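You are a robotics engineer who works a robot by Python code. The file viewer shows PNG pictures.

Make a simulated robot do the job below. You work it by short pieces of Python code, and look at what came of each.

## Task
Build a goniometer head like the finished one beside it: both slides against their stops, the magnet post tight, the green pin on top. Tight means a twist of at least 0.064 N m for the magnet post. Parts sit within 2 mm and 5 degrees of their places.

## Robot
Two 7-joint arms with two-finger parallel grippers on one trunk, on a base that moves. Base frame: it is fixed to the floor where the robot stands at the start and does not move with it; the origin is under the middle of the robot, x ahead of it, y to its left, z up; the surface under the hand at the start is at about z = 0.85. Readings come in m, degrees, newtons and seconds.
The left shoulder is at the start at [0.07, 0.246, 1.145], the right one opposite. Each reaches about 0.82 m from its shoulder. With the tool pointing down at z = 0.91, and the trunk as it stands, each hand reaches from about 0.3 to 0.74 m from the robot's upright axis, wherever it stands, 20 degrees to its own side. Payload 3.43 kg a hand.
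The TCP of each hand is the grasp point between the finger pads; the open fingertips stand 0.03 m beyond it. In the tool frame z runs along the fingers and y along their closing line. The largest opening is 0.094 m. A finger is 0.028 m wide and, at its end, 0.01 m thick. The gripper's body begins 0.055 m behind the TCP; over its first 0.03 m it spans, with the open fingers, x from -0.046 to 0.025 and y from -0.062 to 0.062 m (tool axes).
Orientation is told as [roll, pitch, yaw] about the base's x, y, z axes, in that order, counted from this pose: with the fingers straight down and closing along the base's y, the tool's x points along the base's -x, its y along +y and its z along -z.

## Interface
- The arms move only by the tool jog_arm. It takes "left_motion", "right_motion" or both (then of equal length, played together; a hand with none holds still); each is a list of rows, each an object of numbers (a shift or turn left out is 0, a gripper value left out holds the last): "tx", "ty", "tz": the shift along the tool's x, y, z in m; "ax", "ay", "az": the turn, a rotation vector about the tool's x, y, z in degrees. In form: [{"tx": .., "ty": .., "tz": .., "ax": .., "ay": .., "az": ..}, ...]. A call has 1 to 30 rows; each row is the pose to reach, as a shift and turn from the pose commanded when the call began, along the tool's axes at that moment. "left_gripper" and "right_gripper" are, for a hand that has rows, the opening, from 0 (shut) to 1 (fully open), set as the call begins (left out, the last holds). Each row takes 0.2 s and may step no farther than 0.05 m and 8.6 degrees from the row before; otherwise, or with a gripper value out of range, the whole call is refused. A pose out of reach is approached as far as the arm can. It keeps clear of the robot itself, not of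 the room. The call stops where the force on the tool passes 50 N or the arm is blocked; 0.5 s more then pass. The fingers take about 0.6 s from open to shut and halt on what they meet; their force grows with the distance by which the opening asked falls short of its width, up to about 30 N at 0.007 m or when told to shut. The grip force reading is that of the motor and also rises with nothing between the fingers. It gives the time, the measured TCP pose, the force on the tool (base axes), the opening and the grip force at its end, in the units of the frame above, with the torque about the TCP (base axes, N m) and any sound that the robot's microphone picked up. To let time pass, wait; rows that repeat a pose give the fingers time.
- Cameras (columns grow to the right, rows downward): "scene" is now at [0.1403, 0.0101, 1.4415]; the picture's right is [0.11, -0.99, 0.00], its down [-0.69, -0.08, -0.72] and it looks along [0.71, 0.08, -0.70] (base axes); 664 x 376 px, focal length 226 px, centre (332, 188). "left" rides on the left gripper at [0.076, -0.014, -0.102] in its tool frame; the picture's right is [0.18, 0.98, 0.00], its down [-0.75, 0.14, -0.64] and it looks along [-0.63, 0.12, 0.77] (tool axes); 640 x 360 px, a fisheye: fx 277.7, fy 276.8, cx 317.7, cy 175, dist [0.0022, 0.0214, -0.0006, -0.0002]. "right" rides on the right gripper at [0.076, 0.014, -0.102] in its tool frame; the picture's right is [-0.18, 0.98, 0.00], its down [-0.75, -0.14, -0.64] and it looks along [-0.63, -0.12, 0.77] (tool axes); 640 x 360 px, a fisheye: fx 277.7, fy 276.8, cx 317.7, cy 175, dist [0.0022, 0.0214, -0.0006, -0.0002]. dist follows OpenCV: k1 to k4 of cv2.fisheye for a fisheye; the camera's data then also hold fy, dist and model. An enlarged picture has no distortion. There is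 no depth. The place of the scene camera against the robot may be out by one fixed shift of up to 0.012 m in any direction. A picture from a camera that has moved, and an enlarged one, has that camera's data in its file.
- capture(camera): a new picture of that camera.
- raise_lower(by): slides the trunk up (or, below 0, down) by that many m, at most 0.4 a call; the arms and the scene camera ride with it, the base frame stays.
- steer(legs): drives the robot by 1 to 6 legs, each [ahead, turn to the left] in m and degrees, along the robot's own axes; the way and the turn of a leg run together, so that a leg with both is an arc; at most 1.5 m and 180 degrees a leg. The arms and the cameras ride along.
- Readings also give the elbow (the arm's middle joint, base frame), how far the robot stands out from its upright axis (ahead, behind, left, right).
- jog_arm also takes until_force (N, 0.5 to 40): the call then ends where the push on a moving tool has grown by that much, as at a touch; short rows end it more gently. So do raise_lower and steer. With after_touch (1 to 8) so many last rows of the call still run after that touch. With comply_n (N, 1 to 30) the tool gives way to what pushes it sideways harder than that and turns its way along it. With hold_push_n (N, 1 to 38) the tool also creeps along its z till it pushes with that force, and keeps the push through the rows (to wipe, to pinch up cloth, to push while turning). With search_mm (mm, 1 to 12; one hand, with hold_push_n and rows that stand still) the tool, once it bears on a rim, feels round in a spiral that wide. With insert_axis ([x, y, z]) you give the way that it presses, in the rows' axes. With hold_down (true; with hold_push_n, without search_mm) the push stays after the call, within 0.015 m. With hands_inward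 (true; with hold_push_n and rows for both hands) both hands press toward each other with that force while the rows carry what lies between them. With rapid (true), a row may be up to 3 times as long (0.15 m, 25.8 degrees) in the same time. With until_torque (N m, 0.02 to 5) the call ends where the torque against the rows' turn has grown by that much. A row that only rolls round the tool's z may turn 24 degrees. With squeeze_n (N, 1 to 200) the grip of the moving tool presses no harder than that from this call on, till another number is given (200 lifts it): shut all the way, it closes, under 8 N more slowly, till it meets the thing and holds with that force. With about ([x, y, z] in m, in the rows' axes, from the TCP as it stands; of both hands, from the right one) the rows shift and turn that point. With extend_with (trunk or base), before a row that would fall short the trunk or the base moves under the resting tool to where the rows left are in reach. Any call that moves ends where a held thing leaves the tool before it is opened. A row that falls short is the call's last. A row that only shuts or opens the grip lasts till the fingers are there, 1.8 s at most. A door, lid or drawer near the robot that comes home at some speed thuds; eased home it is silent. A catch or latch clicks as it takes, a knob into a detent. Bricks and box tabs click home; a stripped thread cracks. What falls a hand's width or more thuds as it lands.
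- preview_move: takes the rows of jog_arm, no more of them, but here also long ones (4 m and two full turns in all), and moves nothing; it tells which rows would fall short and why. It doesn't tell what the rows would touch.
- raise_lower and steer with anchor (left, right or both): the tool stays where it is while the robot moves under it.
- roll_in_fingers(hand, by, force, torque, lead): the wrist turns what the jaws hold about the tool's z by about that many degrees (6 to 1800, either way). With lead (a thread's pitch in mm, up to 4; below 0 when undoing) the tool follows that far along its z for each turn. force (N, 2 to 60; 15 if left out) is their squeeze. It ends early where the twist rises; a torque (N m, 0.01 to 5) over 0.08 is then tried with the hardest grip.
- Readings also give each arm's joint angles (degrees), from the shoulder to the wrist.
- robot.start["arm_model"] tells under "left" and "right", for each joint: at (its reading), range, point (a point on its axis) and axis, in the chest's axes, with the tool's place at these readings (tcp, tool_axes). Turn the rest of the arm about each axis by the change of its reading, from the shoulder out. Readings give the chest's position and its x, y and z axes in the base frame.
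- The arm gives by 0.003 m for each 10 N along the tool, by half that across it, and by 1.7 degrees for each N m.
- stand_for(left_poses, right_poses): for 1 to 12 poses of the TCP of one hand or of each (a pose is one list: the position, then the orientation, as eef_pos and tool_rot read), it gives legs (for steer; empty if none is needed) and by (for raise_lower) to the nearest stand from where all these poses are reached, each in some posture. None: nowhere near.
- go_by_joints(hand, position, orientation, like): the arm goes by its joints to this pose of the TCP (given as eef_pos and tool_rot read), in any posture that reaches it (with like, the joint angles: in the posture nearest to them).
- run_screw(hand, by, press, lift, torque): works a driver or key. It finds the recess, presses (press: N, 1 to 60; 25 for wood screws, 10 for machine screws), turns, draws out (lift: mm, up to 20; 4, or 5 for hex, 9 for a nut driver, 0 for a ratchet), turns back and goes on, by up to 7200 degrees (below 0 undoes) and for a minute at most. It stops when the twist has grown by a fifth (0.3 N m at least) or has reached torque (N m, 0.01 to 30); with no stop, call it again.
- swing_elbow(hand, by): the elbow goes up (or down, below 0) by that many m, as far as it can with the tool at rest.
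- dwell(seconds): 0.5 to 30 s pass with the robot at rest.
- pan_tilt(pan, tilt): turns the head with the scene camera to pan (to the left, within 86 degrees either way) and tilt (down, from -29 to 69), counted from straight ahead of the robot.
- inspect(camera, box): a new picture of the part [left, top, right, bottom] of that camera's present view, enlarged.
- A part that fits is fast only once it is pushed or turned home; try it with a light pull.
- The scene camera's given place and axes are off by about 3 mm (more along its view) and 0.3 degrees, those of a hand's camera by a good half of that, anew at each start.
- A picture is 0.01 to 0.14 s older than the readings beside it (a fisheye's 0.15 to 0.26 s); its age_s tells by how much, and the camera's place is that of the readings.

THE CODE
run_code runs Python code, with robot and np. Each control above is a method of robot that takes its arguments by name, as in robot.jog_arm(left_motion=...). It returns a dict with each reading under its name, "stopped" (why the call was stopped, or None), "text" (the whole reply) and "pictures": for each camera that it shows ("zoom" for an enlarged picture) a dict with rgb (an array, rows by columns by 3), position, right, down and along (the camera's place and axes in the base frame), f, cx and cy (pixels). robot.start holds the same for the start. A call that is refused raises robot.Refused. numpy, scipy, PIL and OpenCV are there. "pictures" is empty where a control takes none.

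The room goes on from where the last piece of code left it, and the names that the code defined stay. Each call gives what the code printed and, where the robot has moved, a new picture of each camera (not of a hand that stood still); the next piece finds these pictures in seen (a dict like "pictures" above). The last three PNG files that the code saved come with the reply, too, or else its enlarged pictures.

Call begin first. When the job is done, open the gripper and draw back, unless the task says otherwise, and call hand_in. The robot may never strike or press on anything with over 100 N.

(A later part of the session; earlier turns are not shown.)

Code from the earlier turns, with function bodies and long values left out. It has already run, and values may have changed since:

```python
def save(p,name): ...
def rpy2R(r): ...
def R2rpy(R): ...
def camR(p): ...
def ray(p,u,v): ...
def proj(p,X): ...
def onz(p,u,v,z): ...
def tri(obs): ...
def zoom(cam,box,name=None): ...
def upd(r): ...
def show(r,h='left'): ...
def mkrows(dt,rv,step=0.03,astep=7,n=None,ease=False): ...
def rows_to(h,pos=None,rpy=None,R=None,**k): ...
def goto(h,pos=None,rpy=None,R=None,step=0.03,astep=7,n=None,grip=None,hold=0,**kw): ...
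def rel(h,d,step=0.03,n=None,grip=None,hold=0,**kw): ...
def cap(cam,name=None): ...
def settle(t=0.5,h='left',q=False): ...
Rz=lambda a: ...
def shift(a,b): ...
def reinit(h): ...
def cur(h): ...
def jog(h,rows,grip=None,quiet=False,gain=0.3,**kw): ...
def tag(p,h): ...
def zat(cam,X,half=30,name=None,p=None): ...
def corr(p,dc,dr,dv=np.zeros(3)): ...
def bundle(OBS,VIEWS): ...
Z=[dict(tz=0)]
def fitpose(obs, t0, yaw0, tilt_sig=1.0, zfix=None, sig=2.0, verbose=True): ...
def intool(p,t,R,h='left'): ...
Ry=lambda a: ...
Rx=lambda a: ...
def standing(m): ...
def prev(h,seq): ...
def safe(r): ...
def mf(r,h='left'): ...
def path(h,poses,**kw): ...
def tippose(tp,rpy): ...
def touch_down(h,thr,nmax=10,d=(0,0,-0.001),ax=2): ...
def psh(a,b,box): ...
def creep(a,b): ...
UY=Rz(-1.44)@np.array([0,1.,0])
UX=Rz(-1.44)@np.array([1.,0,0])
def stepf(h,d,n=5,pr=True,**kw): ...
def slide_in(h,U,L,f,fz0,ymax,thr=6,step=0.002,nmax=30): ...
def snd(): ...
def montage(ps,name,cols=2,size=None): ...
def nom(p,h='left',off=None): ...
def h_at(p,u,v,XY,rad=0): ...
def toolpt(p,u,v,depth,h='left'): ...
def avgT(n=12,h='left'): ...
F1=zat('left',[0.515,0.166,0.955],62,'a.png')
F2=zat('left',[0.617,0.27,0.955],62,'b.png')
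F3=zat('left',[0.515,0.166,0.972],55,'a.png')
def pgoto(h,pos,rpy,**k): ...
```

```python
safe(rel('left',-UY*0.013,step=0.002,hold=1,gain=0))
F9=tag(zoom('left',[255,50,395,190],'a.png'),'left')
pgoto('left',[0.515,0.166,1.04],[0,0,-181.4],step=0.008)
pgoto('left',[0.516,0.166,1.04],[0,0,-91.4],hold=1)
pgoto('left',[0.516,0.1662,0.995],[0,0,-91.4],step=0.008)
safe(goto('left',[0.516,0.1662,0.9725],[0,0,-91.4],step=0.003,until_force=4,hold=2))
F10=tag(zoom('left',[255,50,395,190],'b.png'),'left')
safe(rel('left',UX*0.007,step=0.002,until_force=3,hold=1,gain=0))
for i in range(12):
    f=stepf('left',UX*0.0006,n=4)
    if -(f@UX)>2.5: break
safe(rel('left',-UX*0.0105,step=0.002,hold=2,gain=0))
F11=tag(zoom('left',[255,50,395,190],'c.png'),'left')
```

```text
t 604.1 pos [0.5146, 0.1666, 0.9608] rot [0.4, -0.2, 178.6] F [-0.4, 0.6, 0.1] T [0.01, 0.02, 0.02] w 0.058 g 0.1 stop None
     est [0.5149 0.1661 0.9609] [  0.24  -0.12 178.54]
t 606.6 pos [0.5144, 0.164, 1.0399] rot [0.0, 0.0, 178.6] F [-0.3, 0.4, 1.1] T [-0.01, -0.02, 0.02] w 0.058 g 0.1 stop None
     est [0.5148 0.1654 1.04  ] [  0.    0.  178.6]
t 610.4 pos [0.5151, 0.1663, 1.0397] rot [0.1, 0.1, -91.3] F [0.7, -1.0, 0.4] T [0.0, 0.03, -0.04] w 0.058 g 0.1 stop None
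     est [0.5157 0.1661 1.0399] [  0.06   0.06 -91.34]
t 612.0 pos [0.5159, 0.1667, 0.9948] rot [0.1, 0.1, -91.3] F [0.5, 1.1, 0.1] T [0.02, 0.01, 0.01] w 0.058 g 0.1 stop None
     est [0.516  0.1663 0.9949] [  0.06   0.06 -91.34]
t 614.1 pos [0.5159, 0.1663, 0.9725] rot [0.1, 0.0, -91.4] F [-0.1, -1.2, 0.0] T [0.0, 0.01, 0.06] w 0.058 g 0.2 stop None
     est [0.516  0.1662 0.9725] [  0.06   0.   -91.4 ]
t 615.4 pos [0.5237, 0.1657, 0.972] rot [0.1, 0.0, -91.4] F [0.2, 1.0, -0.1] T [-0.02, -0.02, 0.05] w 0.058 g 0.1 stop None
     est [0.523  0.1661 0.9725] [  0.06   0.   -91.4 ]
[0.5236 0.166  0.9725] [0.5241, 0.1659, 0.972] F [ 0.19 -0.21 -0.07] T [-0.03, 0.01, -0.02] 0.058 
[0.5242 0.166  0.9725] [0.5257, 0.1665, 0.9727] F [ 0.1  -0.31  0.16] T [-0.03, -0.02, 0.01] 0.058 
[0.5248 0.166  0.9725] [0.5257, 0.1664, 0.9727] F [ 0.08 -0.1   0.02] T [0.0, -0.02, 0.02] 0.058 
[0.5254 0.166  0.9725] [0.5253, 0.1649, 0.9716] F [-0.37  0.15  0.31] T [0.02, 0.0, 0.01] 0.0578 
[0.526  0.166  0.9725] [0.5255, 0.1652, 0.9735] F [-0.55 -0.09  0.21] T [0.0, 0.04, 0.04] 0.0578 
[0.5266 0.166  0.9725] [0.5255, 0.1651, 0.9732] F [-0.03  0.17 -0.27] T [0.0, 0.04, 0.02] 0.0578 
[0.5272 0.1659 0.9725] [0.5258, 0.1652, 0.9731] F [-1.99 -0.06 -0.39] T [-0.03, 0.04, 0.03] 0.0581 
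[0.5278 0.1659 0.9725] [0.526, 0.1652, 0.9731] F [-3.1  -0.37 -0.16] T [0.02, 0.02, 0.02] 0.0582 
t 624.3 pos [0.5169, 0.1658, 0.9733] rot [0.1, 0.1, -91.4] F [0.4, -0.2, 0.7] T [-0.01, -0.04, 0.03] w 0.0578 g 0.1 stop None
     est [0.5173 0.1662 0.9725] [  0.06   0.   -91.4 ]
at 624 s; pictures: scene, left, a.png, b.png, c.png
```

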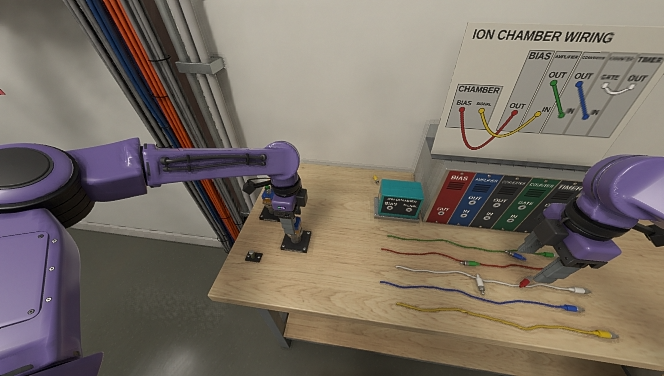

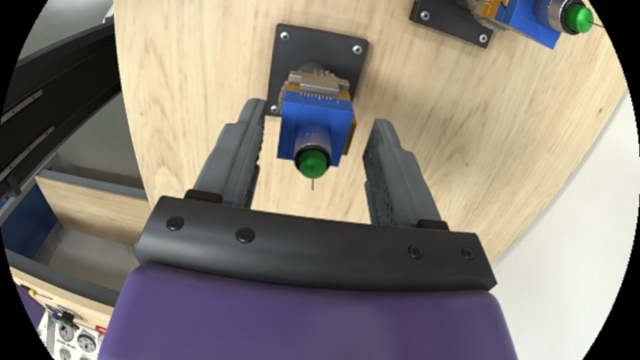

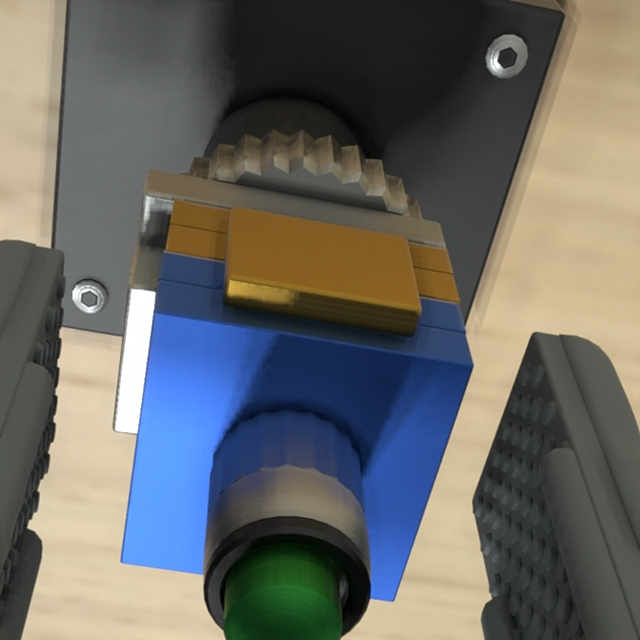

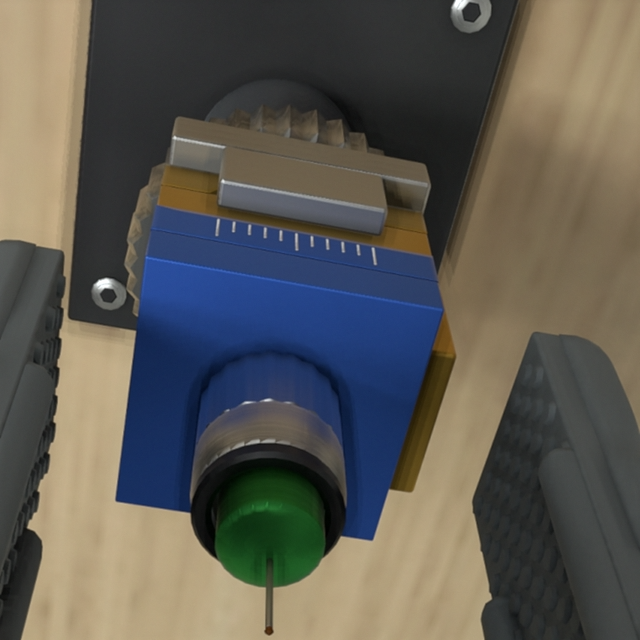

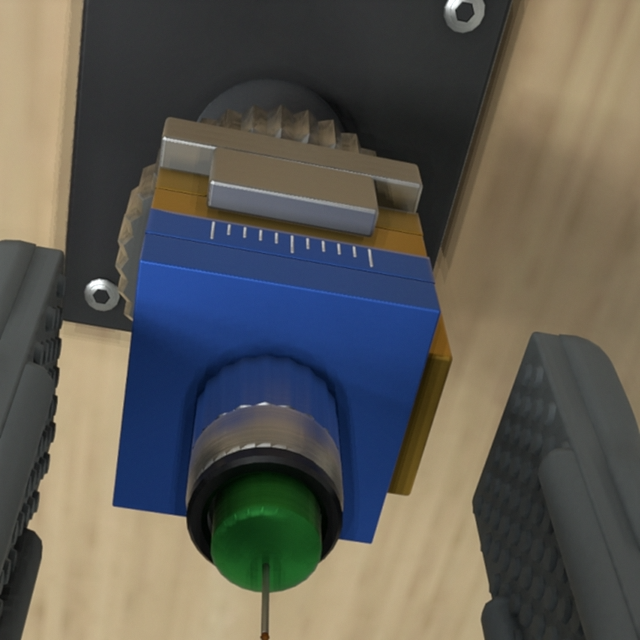

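```python
pgoto('left',[0.5165,0.1662,1.05],[0,0,-91.4],step=0.008)
pgoto('left',[0.50,0.19,1.05],[0,0,-1.4],hold=2)
F12=zat('left',[0.515,0.166,0.95],36,'a.png')
jog('left',Z*3,grip=1.0,gain=0)
pgoto('left',[0.46,0.34,1.15],[0,0,0],step=0.02,hold=1)
jog('right',Z*3,grip=1.0,gain=0)
pgoto('right',[0.42,-0.48,1.13],[0,0,60],step=0.02,hold=1)
settle(3.0)
zs=zoom('scene',[250,180,320,256],'b.png')
zs=zoom('scene',[330,150,640,345],'c.png')
```

```text
t 626.9 pos [0.5168, 0.1671, 1.0493] rot [0.1, 0.1, -91.4] F [-0.8, 1.2, -0.7] T [0.0, 0.01, 0.0] w 0.0578 g 0.1 stop None
     est [0.5166 0.1665 1.0498] [  0.06   0.06 -91.4 ]
t 630.6 pos [0.4994, 0.1899, 1.0505] rot [-0.2, 0.0, -1.5] F [0.1, -1.0, 0.6] T [0.0, 0.04, 0.0] w 0.0578 g 0.0 stop None
     est [0.4998 0.19   1.0501] [-0.12  0.   -1.46]
t 631.6 pos [0.4995, 0.1908, 1.05] rot [-0.2, 0.1, -1.4] F [-0.2, -0.3, 0.0] T [-0.01, 0.0, 0.01] w 0.094 g 0.0 stop None
     est [0.4998 0.19   1.0501] [-0.12  0.   -1.46]
t 634.3 pos [0.4599, 0.3404, 1.1497] rot [-0.3, 0.1, 0.0] F [-0.6, 1.0, -0.8] T [0.0, 0.02, -0.01] w 0.094 g 0.3 stop None
     est [0.46   0.3401 1.1499] [-0.18  0.06  0.  ]
t 635.2 pos [0.4011, -0.3602, 1.0597] rot [-0.2, 0.2, 89.9] F [0.7, -0.8, 0.2] T [0.0, 0.01, 0.05] w 0.0936 g 0.0 stop None
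     est [ 0.4004 -0.36    1.0604] [-0.18  0.06 89.94]
t 637.4 pos [0.4207, -0.4801, 1.1313] rot [0.0, -0.3, 60.3] F [0.3, -0.7, -0.2] T [0.03, 0.0, 0.0] w 0.0936 g 0.1 stop None
     est [ 0.4202 -0.48    1.1304] [ 0.   -0.18 60.18]
t 640.4 pos [0.4602, 0.3402, 1.1492] rot [-0.3, 0.1, 0.0] F [0.6, -0.2, -0.5] T [-0.03, -0.02, -0.01] w 0.094 g 0.1 stop None
at 640 s; pictures: scene, right, left, a.png, b.png, c.png
```

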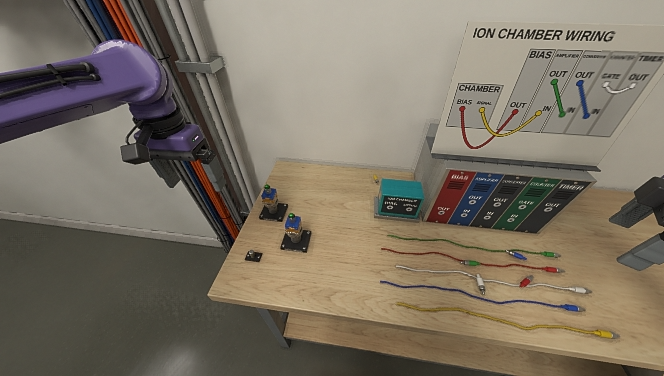

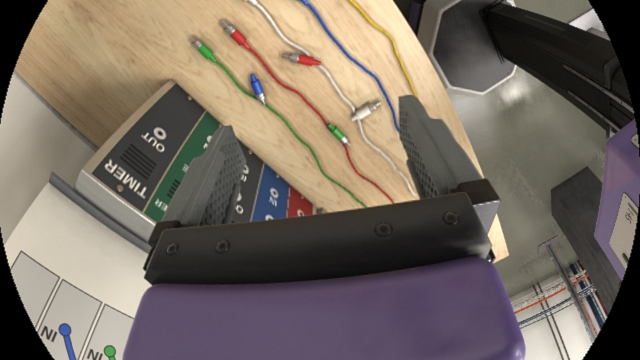

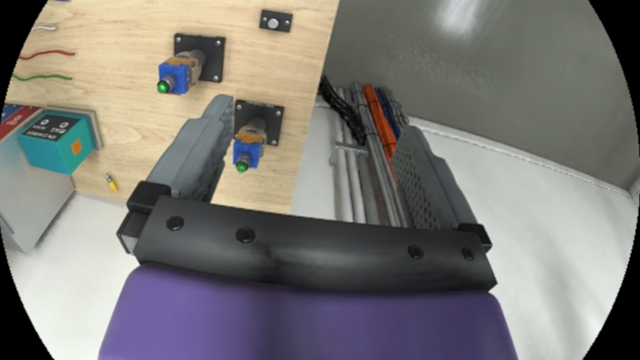

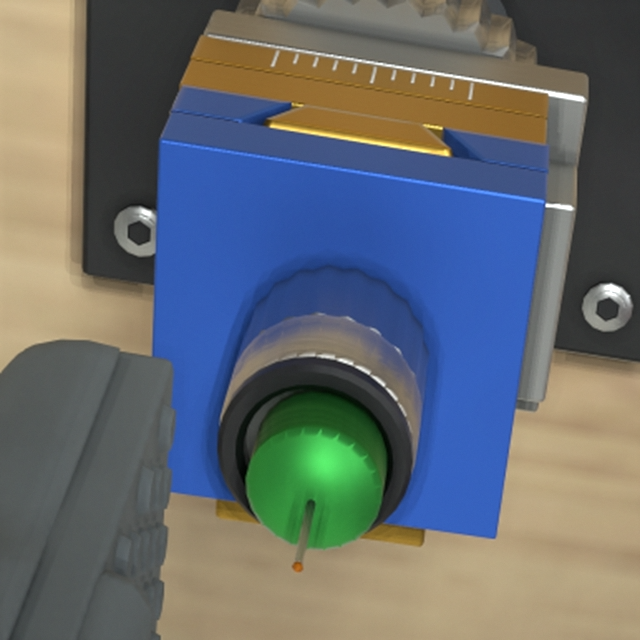

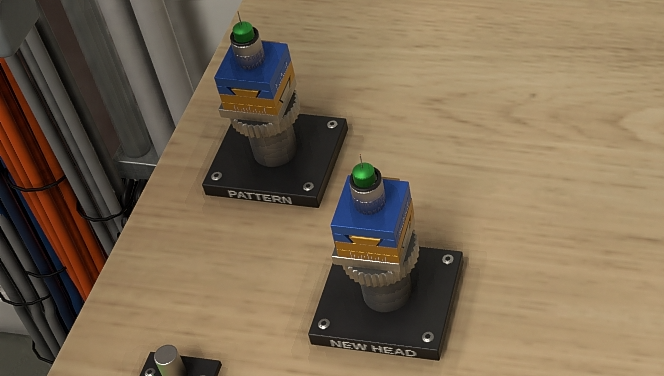

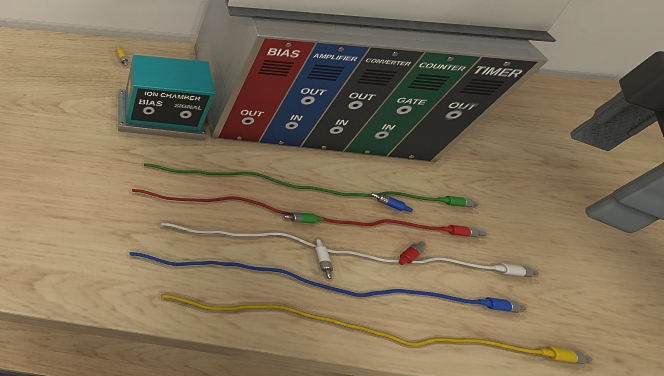

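Request:
hand_in()

```text
Handed in.
```

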